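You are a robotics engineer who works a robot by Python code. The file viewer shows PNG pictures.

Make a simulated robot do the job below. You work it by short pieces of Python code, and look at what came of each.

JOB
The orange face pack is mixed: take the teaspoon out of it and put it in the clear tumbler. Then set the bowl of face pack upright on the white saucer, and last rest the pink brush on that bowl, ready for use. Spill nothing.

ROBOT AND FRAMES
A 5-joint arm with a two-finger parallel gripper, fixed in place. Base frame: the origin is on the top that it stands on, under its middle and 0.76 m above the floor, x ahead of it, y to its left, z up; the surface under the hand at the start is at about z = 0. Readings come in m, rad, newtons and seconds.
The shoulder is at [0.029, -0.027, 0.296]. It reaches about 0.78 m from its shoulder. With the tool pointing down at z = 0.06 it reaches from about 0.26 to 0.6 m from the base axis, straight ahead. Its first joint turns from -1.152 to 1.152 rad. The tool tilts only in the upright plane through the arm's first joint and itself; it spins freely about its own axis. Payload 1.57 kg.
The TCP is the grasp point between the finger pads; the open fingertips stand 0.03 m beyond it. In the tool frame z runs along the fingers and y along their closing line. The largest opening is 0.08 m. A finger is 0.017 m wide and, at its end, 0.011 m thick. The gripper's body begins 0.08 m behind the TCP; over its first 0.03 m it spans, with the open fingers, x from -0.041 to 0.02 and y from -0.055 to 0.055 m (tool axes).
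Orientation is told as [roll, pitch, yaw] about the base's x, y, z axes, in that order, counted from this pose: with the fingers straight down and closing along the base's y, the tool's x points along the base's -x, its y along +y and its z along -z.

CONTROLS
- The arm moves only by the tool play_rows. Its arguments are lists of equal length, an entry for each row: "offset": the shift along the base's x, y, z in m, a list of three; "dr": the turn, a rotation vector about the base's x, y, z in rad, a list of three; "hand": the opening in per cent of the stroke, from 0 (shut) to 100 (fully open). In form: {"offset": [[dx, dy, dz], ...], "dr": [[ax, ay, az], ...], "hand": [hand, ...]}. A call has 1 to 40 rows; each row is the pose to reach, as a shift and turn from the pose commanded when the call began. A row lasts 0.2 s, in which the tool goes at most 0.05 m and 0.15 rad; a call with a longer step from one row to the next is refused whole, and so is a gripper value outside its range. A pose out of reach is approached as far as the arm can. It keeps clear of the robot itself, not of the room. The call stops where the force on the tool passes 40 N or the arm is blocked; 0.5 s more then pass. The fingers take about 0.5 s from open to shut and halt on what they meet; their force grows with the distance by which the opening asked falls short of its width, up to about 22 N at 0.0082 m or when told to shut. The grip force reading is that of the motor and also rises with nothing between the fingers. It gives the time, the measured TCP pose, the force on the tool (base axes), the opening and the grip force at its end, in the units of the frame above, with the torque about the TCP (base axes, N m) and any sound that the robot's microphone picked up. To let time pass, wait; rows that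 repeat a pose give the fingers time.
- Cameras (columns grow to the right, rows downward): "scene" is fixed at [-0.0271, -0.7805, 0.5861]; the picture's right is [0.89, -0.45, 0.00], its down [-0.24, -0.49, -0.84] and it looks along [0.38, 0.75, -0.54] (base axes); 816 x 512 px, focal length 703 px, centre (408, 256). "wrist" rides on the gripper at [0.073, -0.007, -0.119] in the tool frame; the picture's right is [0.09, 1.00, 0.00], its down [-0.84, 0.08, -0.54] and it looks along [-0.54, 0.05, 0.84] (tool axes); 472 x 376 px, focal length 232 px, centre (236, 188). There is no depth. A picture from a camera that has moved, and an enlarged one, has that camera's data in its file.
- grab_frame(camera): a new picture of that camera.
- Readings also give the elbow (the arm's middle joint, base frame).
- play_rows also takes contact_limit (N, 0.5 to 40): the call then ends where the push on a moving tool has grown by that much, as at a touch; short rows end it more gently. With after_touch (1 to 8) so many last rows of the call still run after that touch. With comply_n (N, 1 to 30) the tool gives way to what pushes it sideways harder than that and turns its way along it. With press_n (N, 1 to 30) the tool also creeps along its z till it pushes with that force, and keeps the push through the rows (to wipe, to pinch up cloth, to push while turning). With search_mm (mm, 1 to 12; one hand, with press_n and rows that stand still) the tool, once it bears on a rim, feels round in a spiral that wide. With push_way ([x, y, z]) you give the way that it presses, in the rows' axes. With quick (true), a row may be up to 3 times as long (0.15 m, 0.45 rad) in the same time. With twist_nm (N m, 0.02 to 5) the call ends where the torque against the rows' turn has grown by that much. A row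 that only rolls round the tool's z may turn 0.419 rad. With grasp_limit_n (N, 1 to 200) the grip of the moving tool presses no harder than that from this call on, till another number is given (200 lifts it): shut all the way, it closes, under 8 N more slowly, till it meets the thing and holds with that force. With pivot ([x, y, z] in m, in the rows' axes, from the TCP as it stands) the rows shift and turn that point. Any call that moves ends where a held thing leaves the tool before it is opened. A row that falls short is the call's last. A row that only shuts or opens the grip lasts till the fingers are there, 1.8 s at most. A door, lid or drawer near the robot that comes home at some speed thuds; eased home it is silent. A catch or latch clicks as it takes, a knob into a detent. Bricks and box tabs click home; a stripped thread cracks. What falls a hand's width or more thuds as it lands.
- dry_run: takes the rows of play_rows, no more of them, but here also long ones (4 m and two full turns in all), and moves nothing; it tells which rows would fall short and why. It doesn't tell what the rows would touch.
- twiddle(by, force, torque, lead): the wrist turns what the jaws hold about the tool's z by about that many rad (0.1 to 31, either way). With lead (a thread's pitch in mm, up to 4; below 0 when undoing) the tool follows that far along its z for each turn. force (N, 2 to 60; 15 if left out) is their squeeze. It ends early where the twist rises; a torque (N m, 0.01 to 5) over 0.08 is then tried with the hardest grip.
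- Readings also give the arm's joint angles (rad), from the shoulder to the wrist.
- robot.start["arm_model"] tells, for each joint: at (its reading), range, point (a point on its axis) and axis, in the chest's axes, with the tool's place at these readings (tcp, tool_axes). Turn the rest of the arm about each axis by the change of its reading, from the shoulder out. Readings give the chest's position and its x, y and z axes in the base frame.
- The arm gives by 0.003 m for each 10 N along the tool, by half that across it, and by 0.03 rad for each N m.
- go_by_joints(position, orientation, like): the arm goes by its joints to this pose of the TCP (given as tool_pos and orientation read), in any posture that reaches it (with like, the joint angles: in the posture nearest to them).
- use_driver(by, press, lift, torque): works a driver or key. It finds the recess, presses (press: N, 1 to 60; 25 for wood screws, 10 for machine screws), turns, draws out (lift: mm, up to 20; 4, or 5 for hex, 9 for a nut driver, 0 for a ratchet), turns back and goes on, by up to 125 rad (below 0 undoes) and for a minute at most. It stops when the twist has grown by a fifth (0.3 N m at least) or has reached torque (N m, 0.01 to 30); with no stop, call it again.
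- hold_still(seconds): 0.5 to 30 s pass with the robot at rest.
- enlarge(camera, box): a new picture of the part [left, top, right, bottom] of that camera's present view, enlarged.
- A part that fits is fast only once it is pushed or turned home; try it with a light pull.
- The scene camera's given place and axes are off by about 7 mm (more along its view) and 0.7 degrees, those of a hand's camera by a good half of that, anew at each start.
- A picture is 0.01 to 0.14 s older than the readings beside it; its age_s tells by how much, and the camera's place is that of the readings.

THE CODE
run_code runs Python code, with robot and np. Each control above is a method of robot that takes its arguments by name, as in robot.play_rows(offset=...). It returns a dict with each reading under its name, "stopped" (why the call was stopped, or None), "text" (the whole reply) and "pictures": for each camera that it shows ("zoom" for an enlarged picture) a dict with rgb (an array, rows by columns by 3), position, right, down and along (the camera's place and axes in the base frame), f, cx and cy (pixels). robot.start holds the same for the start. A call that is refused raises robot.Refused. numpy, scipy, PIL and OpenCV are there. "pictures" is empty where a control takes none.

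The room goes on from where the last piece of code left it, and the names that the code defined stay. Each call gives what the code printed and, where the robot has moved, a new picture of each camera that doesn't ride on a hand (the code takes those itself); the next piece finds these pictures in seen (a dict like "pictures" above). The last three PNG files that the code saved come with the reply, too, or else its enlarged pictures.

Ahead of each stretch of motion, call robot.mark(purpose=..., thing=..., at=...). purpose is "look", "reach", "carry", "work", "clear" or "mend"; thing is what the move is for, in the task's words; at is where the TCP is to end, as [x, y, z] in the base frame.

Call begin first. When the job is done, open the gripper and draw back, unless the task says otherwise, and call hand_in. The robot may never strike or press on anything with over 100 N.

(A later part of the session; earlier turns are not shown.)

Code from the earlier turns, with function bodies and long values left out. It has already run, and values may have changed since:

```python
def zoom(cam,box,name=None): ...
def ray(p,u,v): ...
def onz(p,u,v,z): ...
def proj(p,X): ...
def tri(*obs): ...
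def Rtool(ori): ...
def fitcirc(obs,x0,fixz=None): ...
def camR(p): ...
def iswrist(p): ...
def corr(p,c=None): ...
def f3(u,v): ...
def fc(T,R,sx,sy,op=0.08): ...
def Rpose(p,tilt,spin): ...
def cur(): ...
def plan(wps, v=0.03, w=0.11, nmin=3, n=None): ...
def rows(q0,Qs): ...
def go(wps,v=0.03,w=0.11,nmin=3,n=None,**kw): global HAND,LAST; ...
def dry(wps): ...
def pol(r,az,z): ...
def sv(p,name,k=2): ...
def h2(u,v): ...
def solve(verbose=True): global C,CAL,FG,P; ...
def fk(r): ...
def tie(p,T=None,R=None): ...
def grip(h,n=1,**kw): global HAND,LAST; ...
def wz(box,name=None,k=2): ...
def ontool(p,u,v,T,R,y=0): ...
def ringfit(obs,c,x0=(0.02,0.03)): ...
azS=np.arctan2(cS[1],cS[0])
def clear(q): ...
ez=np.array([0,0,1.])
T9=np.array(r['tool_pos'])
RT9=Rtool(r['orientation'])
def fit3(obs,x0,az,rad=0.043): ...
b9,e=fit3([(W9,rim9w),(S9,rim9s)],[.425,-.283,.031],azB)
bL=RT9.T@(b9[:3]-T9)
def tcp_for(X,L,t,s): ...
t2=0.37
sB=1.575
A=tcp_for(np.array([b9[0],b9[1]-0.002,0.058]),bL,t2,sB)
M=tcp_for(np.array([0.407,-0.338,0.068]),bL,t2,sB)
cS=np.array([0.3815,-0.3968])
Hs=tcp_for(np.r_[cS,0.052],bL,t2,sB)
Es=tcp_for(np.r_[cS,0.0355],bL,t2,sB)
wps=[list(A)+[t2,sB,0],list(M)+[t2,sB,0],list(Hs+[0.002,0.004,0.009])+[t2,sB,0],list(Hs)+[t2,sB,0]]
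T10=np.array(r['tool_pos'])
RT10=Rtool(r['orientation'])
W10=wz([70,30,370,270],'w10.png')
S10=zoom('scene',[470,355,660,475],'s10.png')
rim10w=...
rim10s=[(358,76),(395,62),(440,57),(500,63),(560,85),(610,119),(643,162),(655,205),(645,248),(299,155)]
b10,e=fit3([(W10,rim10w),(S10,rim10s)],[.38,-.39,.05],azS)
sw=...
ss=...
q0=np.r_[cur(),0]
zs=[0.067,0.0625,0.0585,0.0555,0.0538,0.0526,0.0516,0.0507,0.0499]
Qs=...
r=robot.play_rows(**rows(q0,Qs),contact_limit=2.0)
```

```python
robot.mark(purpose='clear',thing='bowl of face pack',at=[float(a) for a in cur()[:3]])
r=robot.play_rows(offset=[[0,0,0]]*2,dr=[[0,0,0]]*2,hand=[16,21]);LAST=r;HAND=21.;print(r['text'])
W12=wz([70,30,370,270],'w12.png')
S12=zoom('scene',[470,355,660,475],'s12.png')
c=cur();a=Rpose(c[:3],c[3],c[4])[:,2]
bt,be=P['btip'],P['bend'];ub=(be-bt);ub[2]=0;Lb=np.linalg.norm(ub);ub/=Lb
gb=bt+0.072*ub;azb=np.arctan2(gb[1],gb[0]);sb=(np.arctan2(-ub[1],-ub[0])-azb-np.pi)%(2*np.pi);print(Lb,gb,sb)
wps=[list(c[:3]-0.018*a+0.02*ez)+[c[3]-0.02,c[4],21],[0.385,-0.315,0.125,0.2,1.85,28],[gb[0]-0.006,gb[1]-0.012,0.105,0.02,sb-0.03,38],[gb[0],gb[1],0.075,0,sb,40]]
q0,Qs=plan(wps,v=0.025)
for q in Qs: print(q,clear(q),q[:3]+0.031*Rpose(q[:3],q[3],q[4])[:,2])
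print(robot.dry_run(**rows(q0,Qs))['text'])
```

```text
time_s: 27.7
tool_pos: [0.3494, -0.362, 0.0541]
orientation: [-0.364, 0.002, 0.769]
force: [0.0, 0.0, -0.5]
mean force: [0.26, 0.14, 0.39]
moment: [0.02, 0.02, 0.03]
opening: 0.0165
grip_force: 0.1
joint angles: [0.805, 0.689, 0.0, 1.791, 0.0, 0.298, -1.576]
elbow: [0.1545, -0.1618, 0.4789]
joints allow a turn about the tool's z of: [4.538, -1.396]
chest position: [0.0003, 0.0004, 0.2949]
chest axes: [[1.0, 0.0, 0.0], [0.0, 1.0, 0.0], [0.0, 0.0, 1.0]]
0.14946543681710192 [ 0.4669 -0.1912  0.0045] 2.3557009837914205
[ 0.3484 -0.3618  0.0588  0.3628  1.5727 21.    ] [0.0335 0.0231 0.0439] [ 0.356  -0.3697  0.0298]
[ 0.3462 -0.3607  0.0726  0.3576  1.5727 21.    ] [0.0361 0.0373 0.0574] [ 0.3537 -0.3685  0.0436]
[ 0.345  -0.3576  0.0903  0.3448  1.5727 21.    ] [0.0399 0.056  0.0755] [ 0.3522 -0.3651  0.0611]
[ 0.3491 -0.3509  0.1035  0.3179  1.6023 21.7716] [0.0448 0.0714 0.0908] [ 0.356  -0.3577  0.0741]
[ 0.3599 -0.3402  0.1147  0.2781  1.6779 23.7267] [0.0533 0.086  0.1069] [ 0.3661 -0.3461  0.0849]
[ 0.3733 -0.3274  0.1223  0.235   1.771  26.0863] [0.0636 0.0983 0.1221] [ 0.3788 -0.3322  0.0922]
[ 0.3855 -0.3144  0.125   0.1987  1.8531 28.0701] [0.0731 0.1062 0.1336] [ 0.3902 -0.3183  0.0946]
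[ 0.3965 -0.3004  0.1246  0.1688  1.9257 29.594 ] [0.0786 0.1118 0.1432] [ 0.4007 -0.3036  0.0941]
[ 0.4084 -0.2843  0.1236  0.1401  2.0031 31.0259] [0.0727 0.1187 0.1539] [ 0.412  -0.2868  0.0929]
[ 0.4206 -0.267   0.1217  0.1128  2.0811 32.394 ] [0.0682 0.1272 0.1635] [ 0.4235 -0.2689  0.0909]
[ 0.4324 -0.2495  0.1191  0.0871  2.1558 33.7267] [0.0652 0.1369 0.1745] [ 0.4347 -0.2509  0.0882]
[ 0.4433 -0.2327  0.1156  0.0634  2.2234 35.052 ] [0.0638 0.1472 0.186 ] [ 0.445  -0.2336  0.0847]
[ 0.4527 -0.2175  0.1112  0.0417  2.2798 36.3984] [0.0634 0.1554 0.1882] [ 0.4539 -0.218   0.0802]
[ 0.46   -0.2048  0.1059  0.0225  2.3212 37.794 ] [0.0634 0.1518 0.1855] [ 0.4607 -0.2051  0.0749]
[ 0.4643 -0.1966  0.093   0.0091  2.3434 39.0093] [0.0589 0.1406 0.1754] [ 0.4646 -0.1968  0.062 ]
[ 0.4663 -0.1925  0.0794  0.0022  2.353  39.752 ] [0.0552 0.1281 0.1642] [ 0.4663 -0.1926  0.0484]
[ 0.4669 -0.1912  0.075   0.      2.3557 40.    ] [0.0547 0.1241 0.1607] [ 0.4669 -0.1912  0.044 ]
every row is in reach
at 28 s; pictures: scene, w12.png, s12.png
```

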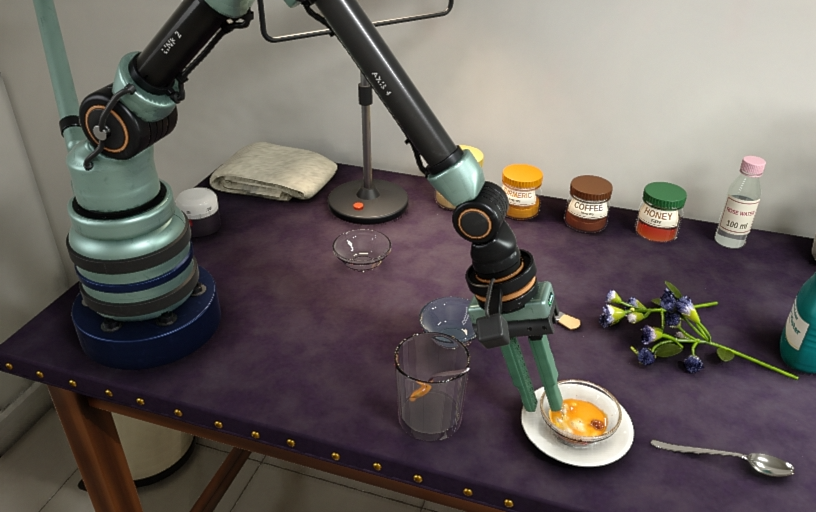

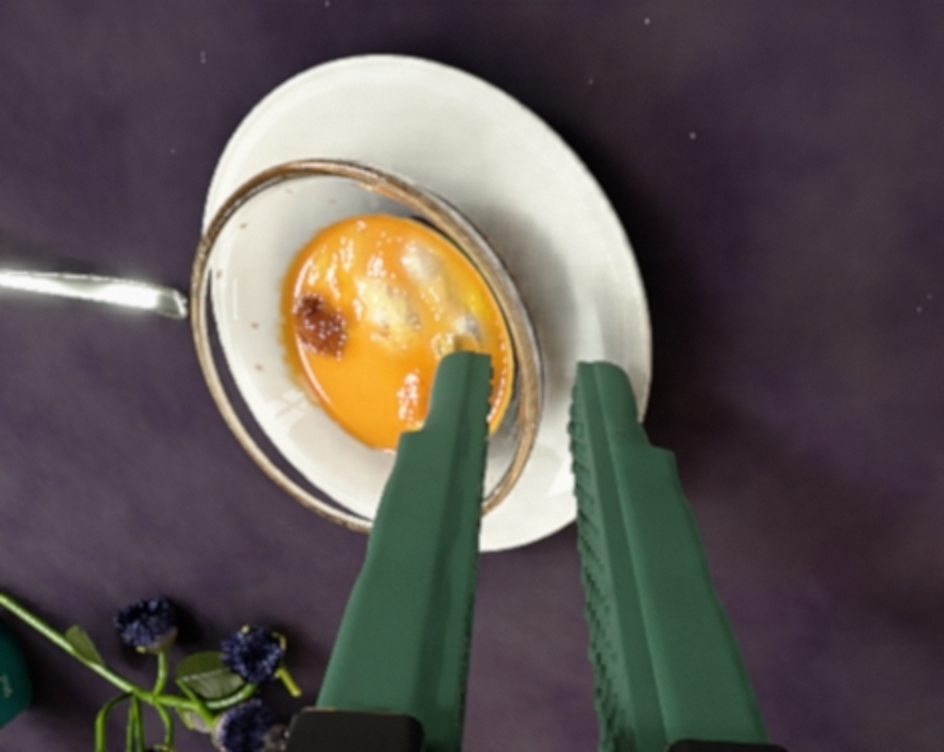

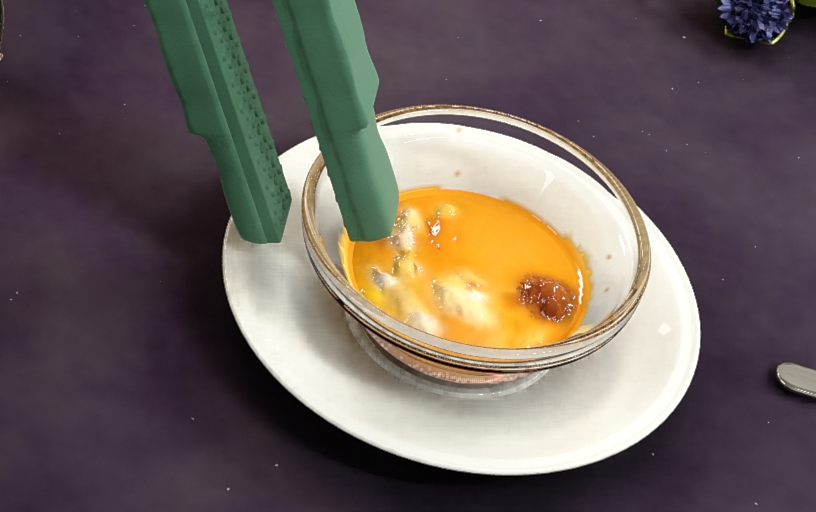

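```python
wps[0]=list(c[:3]-0.026*a+0.012*ez)+[c[3]-0.01,c[4],21]
robot.mark(purpose='reach',thing='pink brush',at=[float(gb[0]),float(gb[1]),0.033])
r=go(wps,v=0.025)
T13=np.array(r['tool_pos']);RT13=Rtool(r['orientation']);op13=r['opening']
W13=wz([90,30,390,270],'w13.png')
S13=zoom('scene',[460,245,610,340],'s13.png')
S13b=zoom('scene',[500,370,660,470],'s13b.png')
```

```text
time_s: 31.5
tool_pos: [0.4664, -0.1913, 0.0766]
orientation: [-0.003, 0.002, 1.96]
force: [0.1, 0.0, -0.6]
moment: [0.01, -0.02, -0.02]
opening: 0.0305
grip_force: 0.0
joint angles: [0.389, 0.833, 0.0, 1.375, 0.0, 0.93, -2.351]
elbow: [0.2276, -0.0918, 0.4491]
joints allow a turn about the tool's z of: [5.236, -0.524]
chest position: [0.0003, 0.0004, 0.2949]
chest axes: [[1.0, 0.0, 0.0], [0.0, 1.0, 0.0], [0.0, 0.0, 1.0]]
cur [ 0.4664 -0.1913  0.0766  0.0035  2.3492]
at 31 s; pictures: scene, w13.png, s13.png, s13b.png
```

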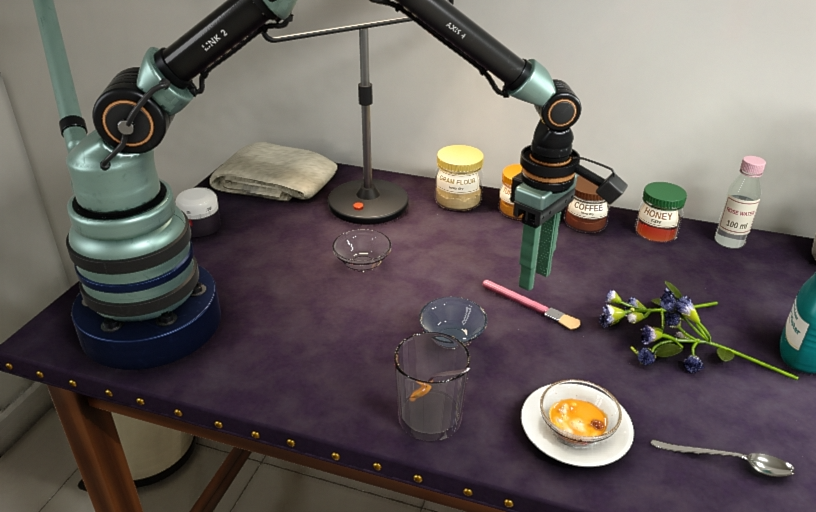

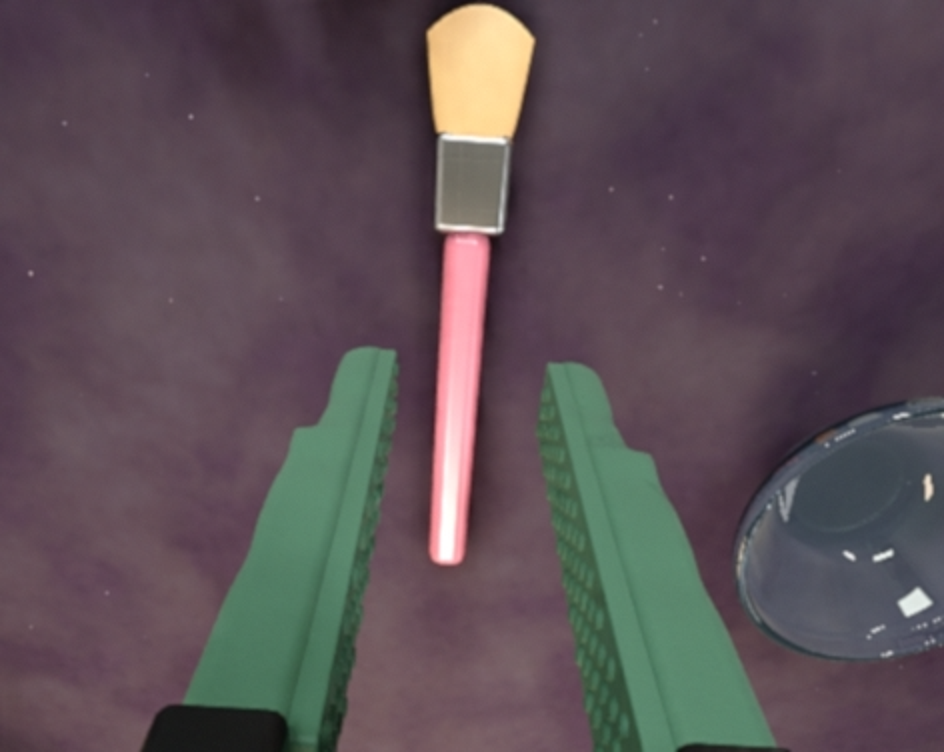

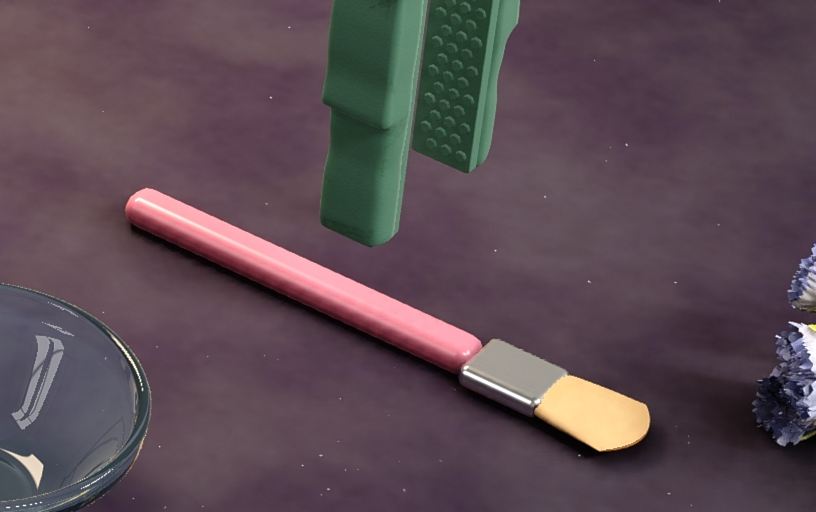

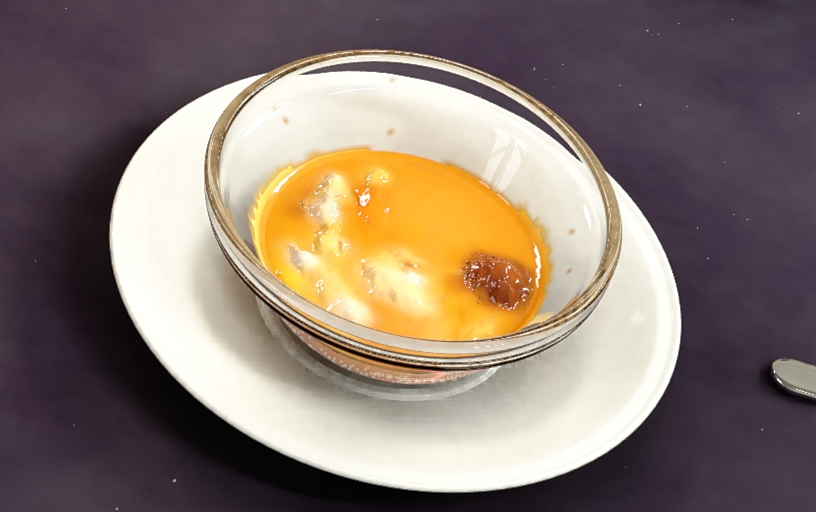

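```python
for n,(a_,b_) in dict(f1=((440,135),(568,374)),f2=((437,230),(497,339)),c1=((426,33),(646,405)),c2=((535,41),(601,451))).items():
    print(n,*tri((corr(W13),)+h2(*a_),(corr(S13),)+b_))
for u,v in [(482,3),(476,135),(469,234),(445,240),(490,243),(446,563)]:
    X=onz(corr(W13),*h2(u,v),0.005);print(X,RT13.T@(X-T13))
print(proj(corr(S13),T13+RT13@np.array([.008,-(op13/2+.0008),.0324])),proj(corr(S13),T13+RT13@np.array([.008,-(op13/2+.0008),.030])))
rim13=[(204,175),(211,132),(240,93),(290,63),(370,49),(450,61),(520,88),(580,134),(613,188),(622,235),(613,275)]
b13,e=fit3([(W12,rim10w[:10]+rim10w[11:]),(S13b,rim13)],[.38,-.39,.04],azS);print(b13,e)
```

```text
f1 [ 0.4938 -0.2297  0.0039] [0.0007837663029221668, 0.0007837663029220442]
f2 [ 0.4855 -0.2109  0.0049] [0.0011884729806982133, 0.0011884729806982334]
c1 [ 0.5053 -0.2461  0.0017] [0.0008095131664667272, 0.0008095131664667066]
c2 [ 0.4836 -0.2557  0.0024] [0.0011130847929314343, 0.0011130847929314055]
[ 0.4964 -0.2557  0.005 ] [ 0.0708 -0.003   0.0718]
[ 0.486 -0.233  0.005] [ 0.0458 -0.0021  0.0717]
[ 0.4774 -0.2127  0.005 ] [ 0.0238 -0.0018  0.0717]
[ 0.482  -0.2088  0.005 ] [ 0.0219 -0.0076  0.0717]
[ 0.4718 -0.2131  0.005 ] [0.0221 0.0035 0.0716]
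[ 0.4372 -0.118   0.005 ] [-0.079  -0.0006  0.0714]
[463.8326 171.6702] [464.9485 163.7791]
[ 0.3832 -0.3968  0.0354  0.0189 -0.0102] 0.00037834036167127237
at 31 s; pictures: none, as the robot has not moved
```

```python
robot.mark(purpose='reach',thing='pink brush',at=[0.4673,-0.1909,0.0335])
r=go([[0.4673,-0.1909,0.0335,0,2.36,32]],v=0.014)
W14=wz([90,30,390,270],'w14.png')
if r['stopped'] is None and abs(r['force'][2])<4:
    r=grip(0,grasp_limit_n=12)
T15=np.array(r['tool_pos']);RT15=Rtool(r['orientation'])
W15=wz([70,0,410,272],'w15.png')
S15=zoom('scene',[460,245,610,340],'s15.png')
```

```text
time_s: 33.3
tool_pos: [0.4685, -0.1906, 0.0326]
orientation: [0.003, -0.004, 1.978]
force: [0.6, 0.2, 0.0]
moment: [0.0, -0.03, 0.03]
opening: 0.0265
grip_force: 0.1
joint angles: [0.387, 0.939, 0.0, 1.349, 0.0, 0.857, -2.363]
elbow: [0.2453, -0.1018, 0.4305]
joints allow a turn about the tool's z of: [5.236, -0.524]
chest position: [0.0003, 0.0004, 0.2949]
chest axes: [[1.0, 0.0, 0.0], [0.0, 1.0, 0.0], [0.0, 0.0, 1.0]]
cur [ 0.4685 -0.1906  0.0326 -0.005   2.3644]
time_s: 34.4
tool_pos: [0.4685, -0.1906, 0.0324]
orientation: [0.003, -0.004, 1.978]
force: [0.3, -0.2, -0.7]
mean force: [0.07, 0.2, 0.05]
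moment: [-0.03, 0.0, -0.01]
opening: 0.0103
grip_force: 11.2
joint angles: [0.387, 0.939, 0.0, 1.349, 0.0, 0.857, -2.363]
elbow: [0.2453, -0.1018, 0.4305]
joints allow a turn about the tool's z of: [5.236, -0.524]
chest position: [0.0003, 0.0004, 0.2949]
chest axes: [[1.0, 0.0, 0.0], [0.0, 1.0, 0.0], [0.0, 0.0, 1.0]]
at 34 s; pictures: scene, w14.png, w15.png, s15.png
```

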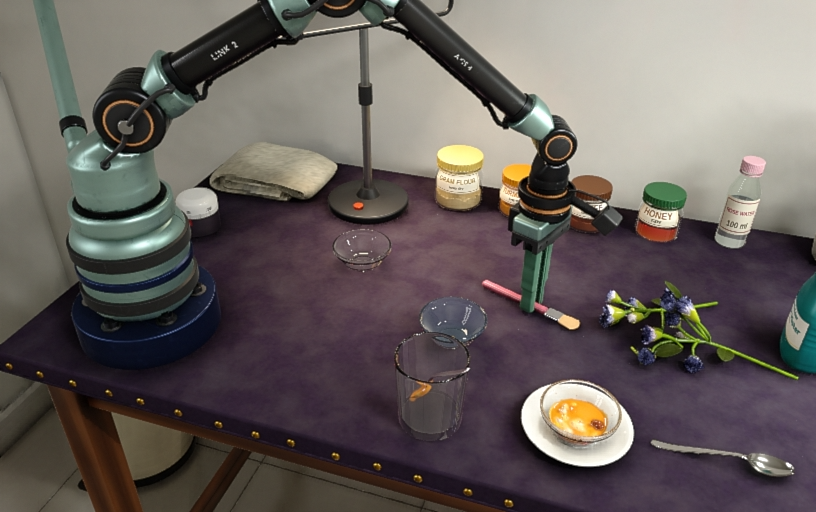

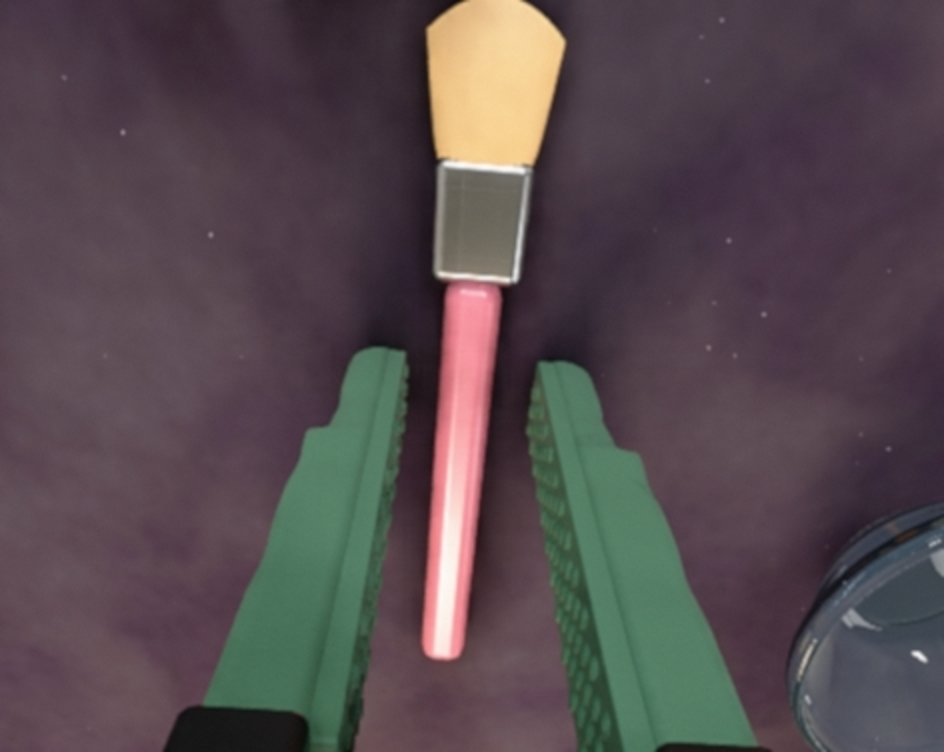

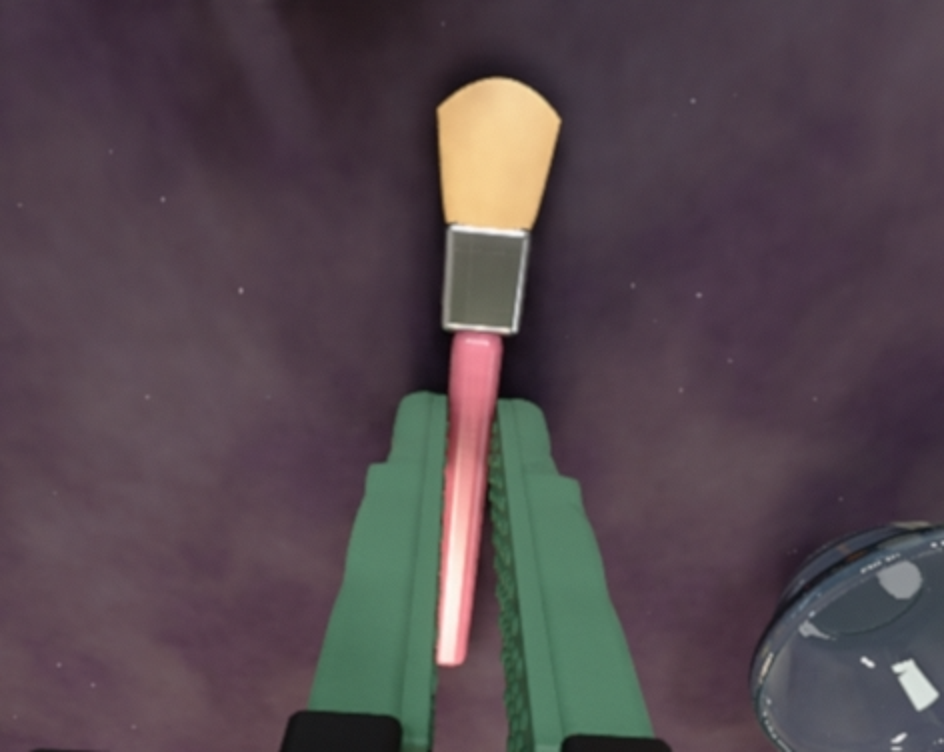

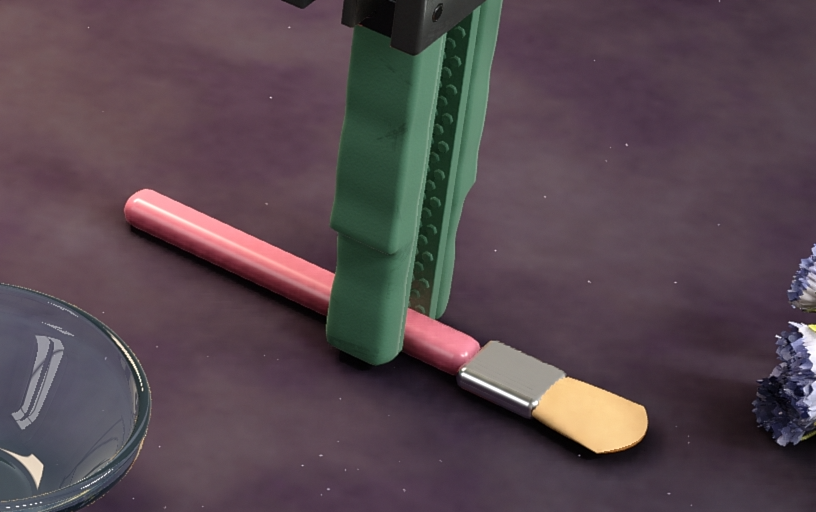

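```python
robot.mark(purpose='carry',thing='pink brush',at=[0.3827,-0.4008,0.0705])
wps=[[0.4655,-0.1975,0.070,0,2.364,0],[0.432,-0.29,0.112,0,2.364,0],[0.390,-0.388,0.102,0,2.364,0],[0.3827,-0.4008,0.083,0,2.364,0]]
r=go(wps,v=0.022)
T16=np.array(r['tool_pos']);RT16=Rtool(r['orientation'])
W16=wz([70,0,410,272],'w16.png')
S16=zoom('scene',[480,340,690,472],'s16.png')
```

```text
time_s: 38.0
tool_pos: [0.381, -0.4019, 0.0829]
orientation: [0.0, -0.002, 1.555]
force: [-1.1, 0.9, 0.5]
moment: [-0.03, 0.01, 0.04]
opening: 0.0102
grip_force: 10.8
joint angles: [0.81, 1.019, 0.0, 1.009, 0.0, 1.112, -2.365]
elbow: [0.1879, -0.1984, 0.4123]
joints allow a turn about the tool's z of: [5.236, -0.524]
chest position: [0.0003, 0.0004, 0.2949]
chest axes: [[1.0, 0.0, 0.0], [0.0, 1.0, 0.0], [0.0, 0.0, 1.0]]
cur [ 0.381  -0.4019  0.0829 -0.0014  2.3671]
at 38 s; pictures: scene, w16.png, s16.png
```

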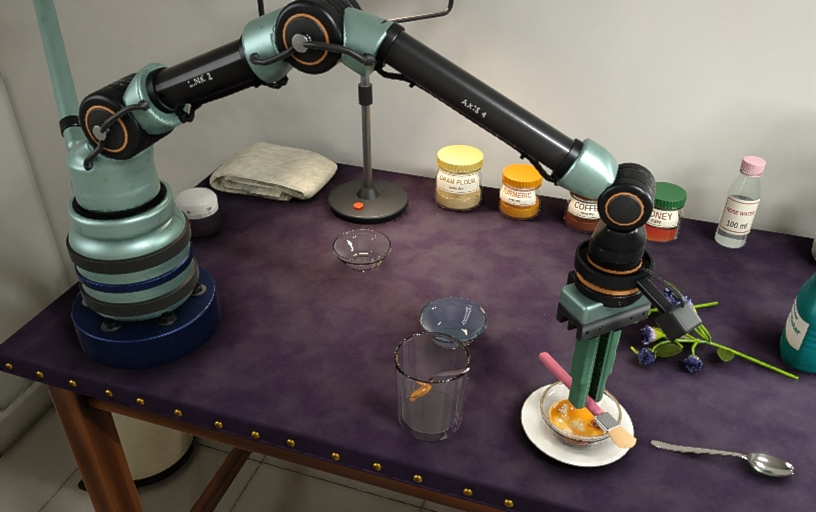

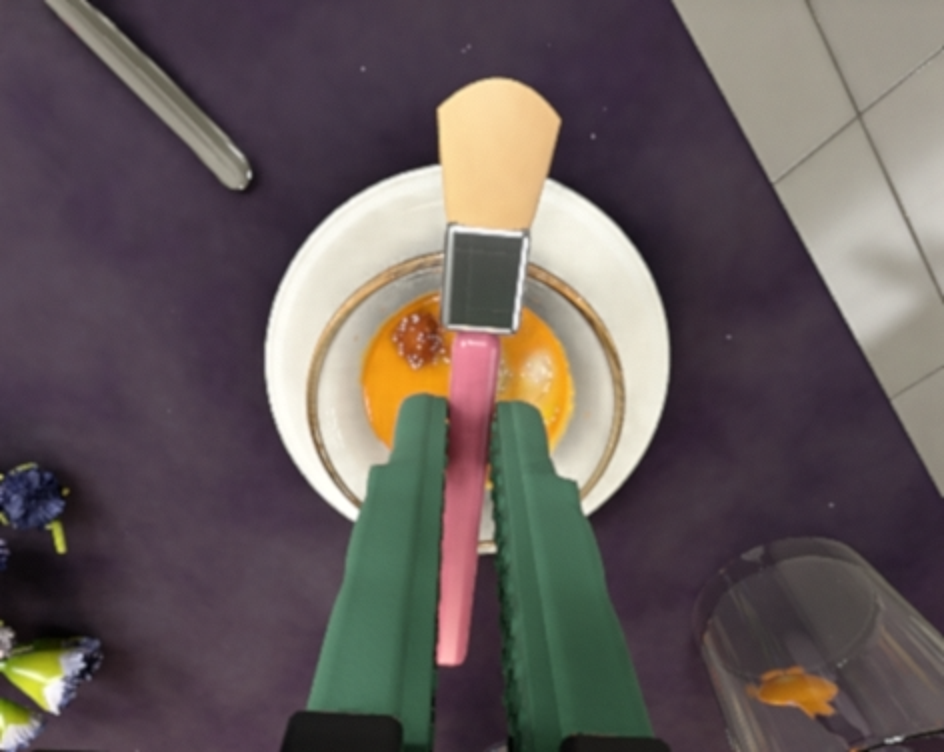

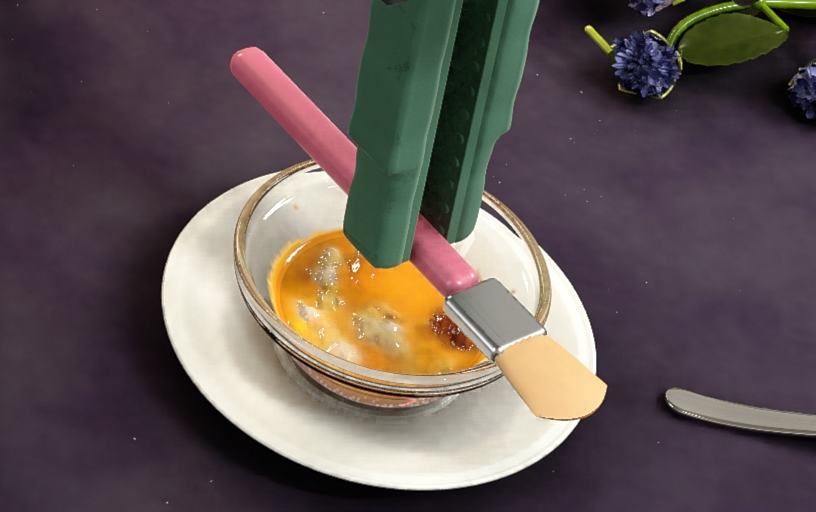

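```python
rim16=[h2(*a) for a in [(306,400),(315,345),(345,298),(390,266),(435,253),(535,265),(580,296),(612,340),(626,395),(619,445),(595,485),(487,555),(350,497),(318,452)]]
b16,e=fit3([(W16,rim16),(S13b,rim13)],[.38,-.39,.04],azS);print(b16,e,RT16.T@(b16[:3]-T16))
robot.mark(purpose='carry',thing='pink brush',at=[0.382,-0.4012,0.0695])
q0=np.r_[cur(),0]
zs=[0.079,0.0755,0.073,0.0715,0.0703,0.0693,0.0684,0.0676]
Qs=np.array([[q0[0]+0.0007*min(1,(i+1)/2),q0[1]+0.0005*min(1,(i+1)/2),z,q0[3],q0[4],0] for i,z in enumerate(zs)])
r=robot.play_rows(**rows(q0,Qs),contact_limit=1.5);LAST=r;print(r['text'],cur())
W17=wz([70,0,410,272],'w17.png')
S17=zoom('scene',[480,340,690,472],'s17.png')
```

```text
[ 0.3819 -0.3978  0.0365 -0.0101 -0.0108] 0.0007225587166485896 [-0.004  -0.0009  0.0464]
time_s: 39.7
tool_pos: [0.3823, -0.3998, 0.0719]
orientation: [-0.001, 0.0, 1.557]
force: [0.4, -0.2, -0.2]
moment: [0.0, 0.0, -0.01]
opening: 0.0102
grip_force: 11.0
joint angles: [0.808, 1.04, 0.0, 1.012, 0.0, 1.089, -2.365]
elbow: [0.1896, -0.1993, 0.4066]
joints allow a turn about the tool's z of: [5.236, -0.524]
chest position: [0.0003, 0.0004, 0.2949]
chest axes: [[1.0, 0.0, 0.0], [0.0, 1.0, 0.0], [0.0, 0.0, 1.0]]
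stopped in row 6: the force on the tool changed by as much as was asked; the commanded pose now lies on the row's line, as far along as the tool got [ 0.3823 -0.3998  0.0719  0.0007  2.3648]
at 40 s; pictures: scene, w17.png, s17.png
```

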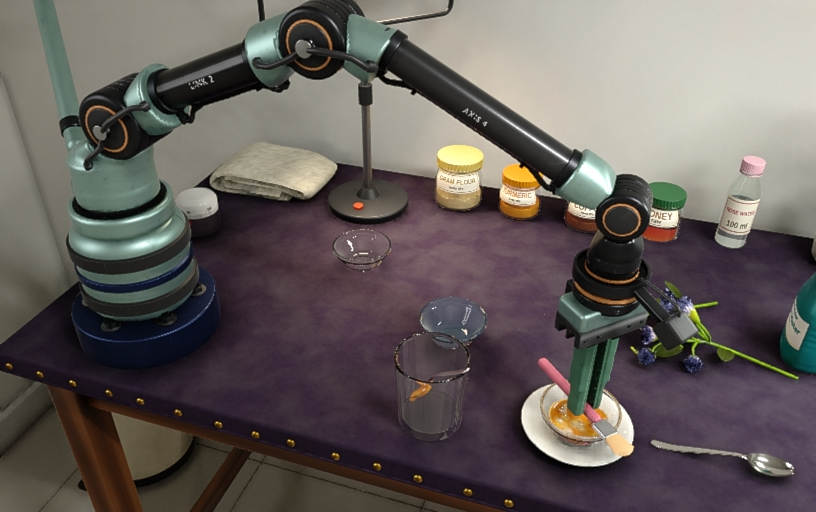

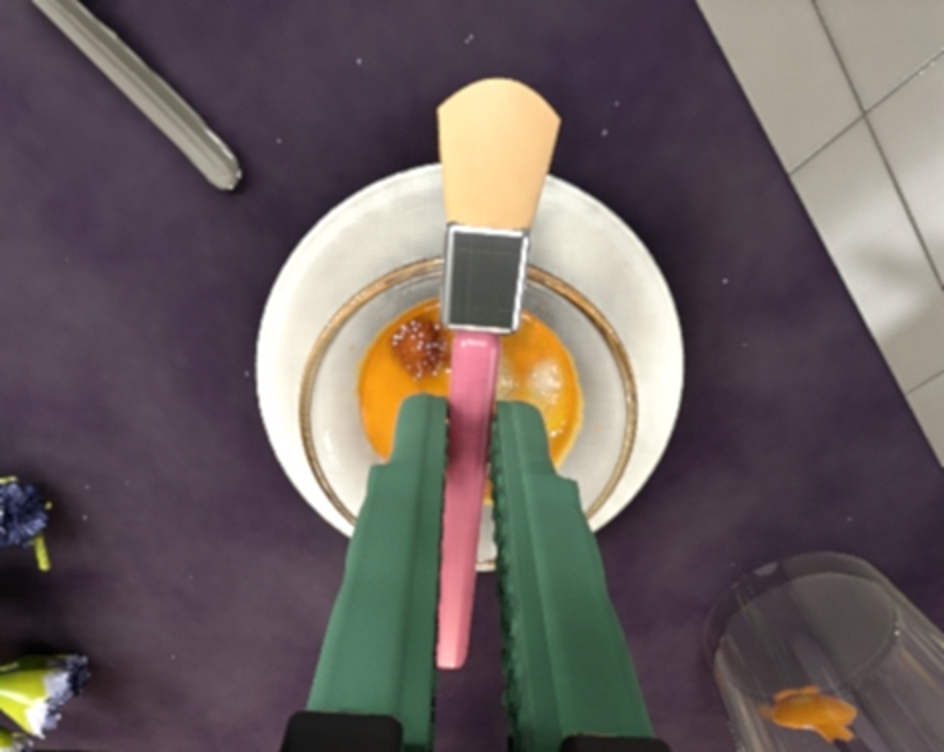

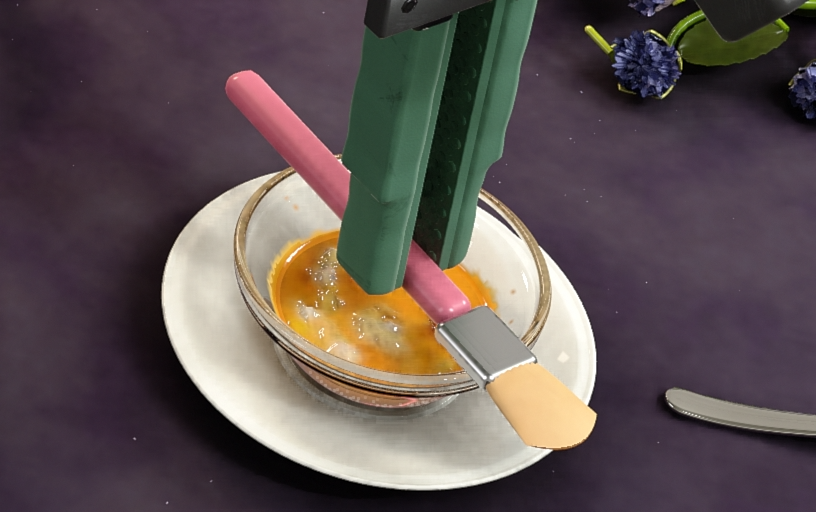

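```python
c=cur()
robot.mark(purpose='clear',thing='pink brush',at=[0.355,-0.371,0.21])
r=robot.play_rows(offset=[[0,0,0]]*2,dr=[[0,0,0]]*2,hand=[20,32]);LAST=r;HAND=32.;print(r['opening'])
W18=wz([70,0,410,272])
r=go([[c[0],c[1],0.105,0,c[4],40],[0.355,-0.371,0.21,0,c[4],100]],v=0.025)
W19=wz([70,0,410,272],'w19.png')
S19=zoom('scene',[480,340,690,472],'s19.png')
S19b=zoom('scene',[360,270,680,470],'s19b.png')
```

```text
0.0254
time_s: 42.7
tool_pos: [0.3545, -0.3714, 0.2103]
orientation: [-0.004, 0.003, 1.556]
force: [-1.4, -0.6, 0.0]
moment: [0.0, 0.01, -0.01]
opening: 0.08
grip_force: 0.0
joint angles: [0.808, 0.651, 0.0, 1.203, 0.0, 1.283, -2.365]
elbow: [0.1454, -0.1568, 0.4863]
joints allow a turn about the tool's z of: [5.236, -0.524]
chest position: [0.0003, 0.0004, 0.2949]
chest axes: [[1.0, 0.0, 0.0], [0.0, 1.0, 0.0], [0.0, 0.0, 1.0]]
cur [ 0.3545 -0.3714  0.2103  0.0049  2.3647]
at 43 s; pictures: scene, w19.png, s19.png, s19b.png
```

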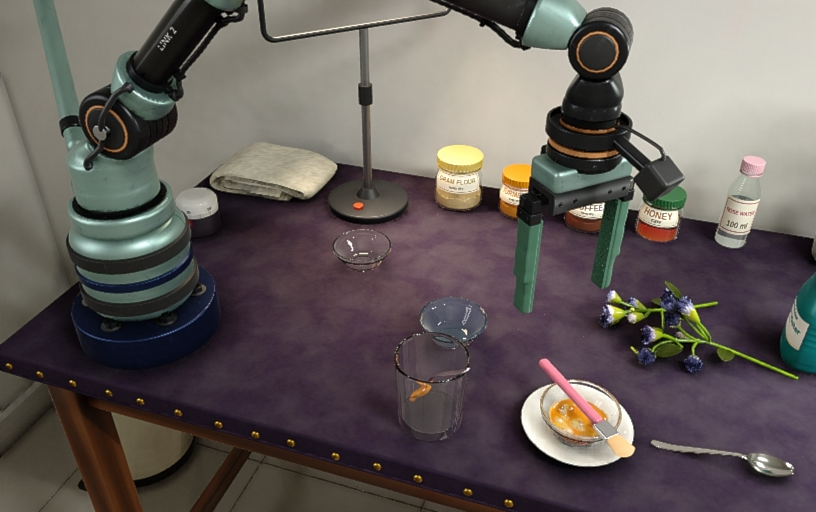

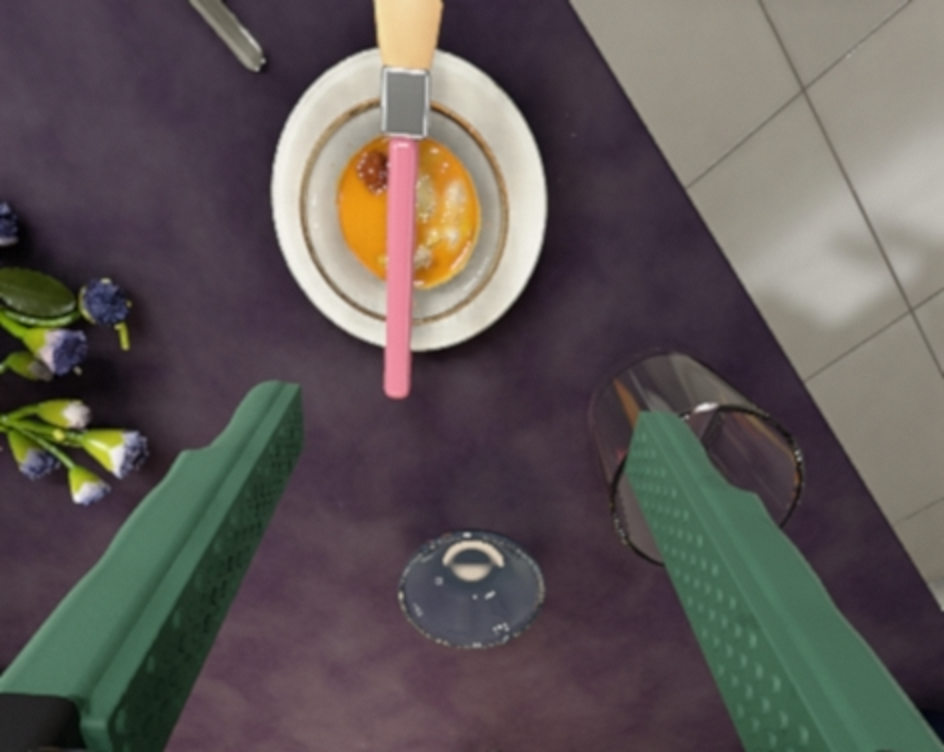

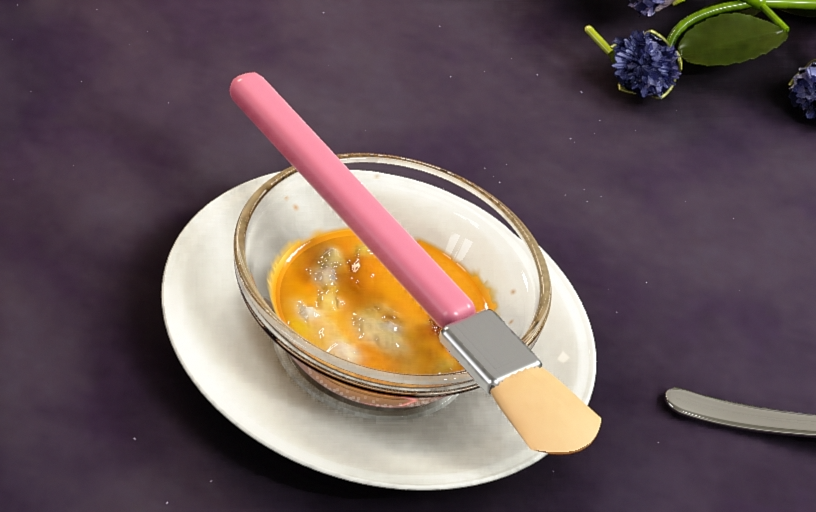

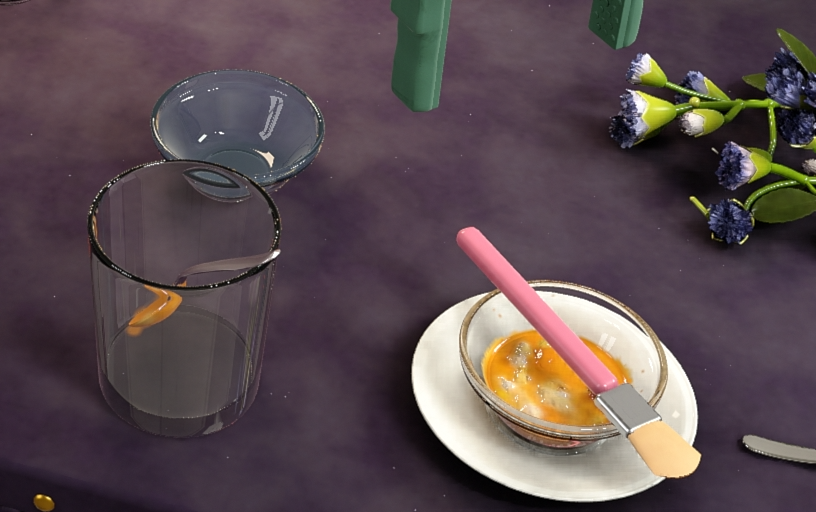

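```python
import time
time.sleep(2.5)
S20=zoom('scene',[480,340,690,472],'s20.png')
def pink(p):
    a=p['rgb'].astype(int);m=(a[...,0]>a[...,1]+60)&(a[...,2]>a[...,1]+8)&(a[...,0]>130);return np.argwhere(m).mean(0),m.sum()
print(pink(S19),pink(S20))
```

```text
(array([194.6054, 347.6803]), np.int64(11276)) (array([194.5341, 347.6421]), np.int64(11264))
at 43 s; pictures: s20.png
```

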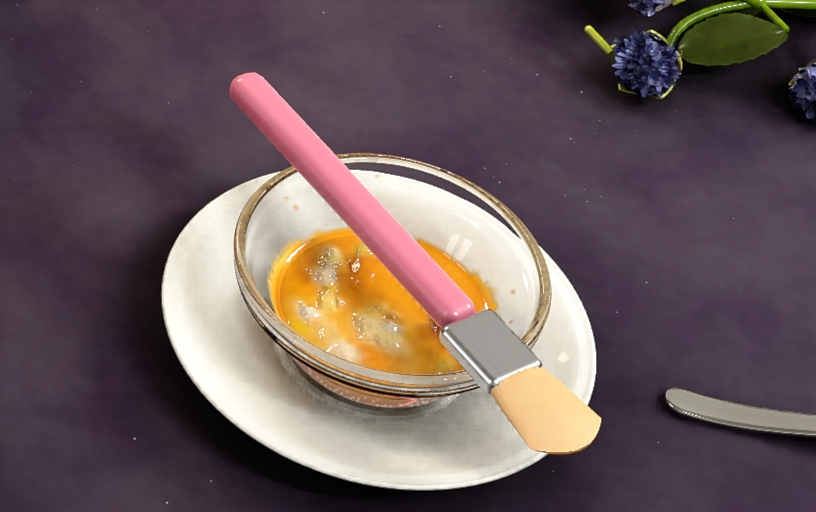

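Request:
hand_in()

```text
Handed in.
```

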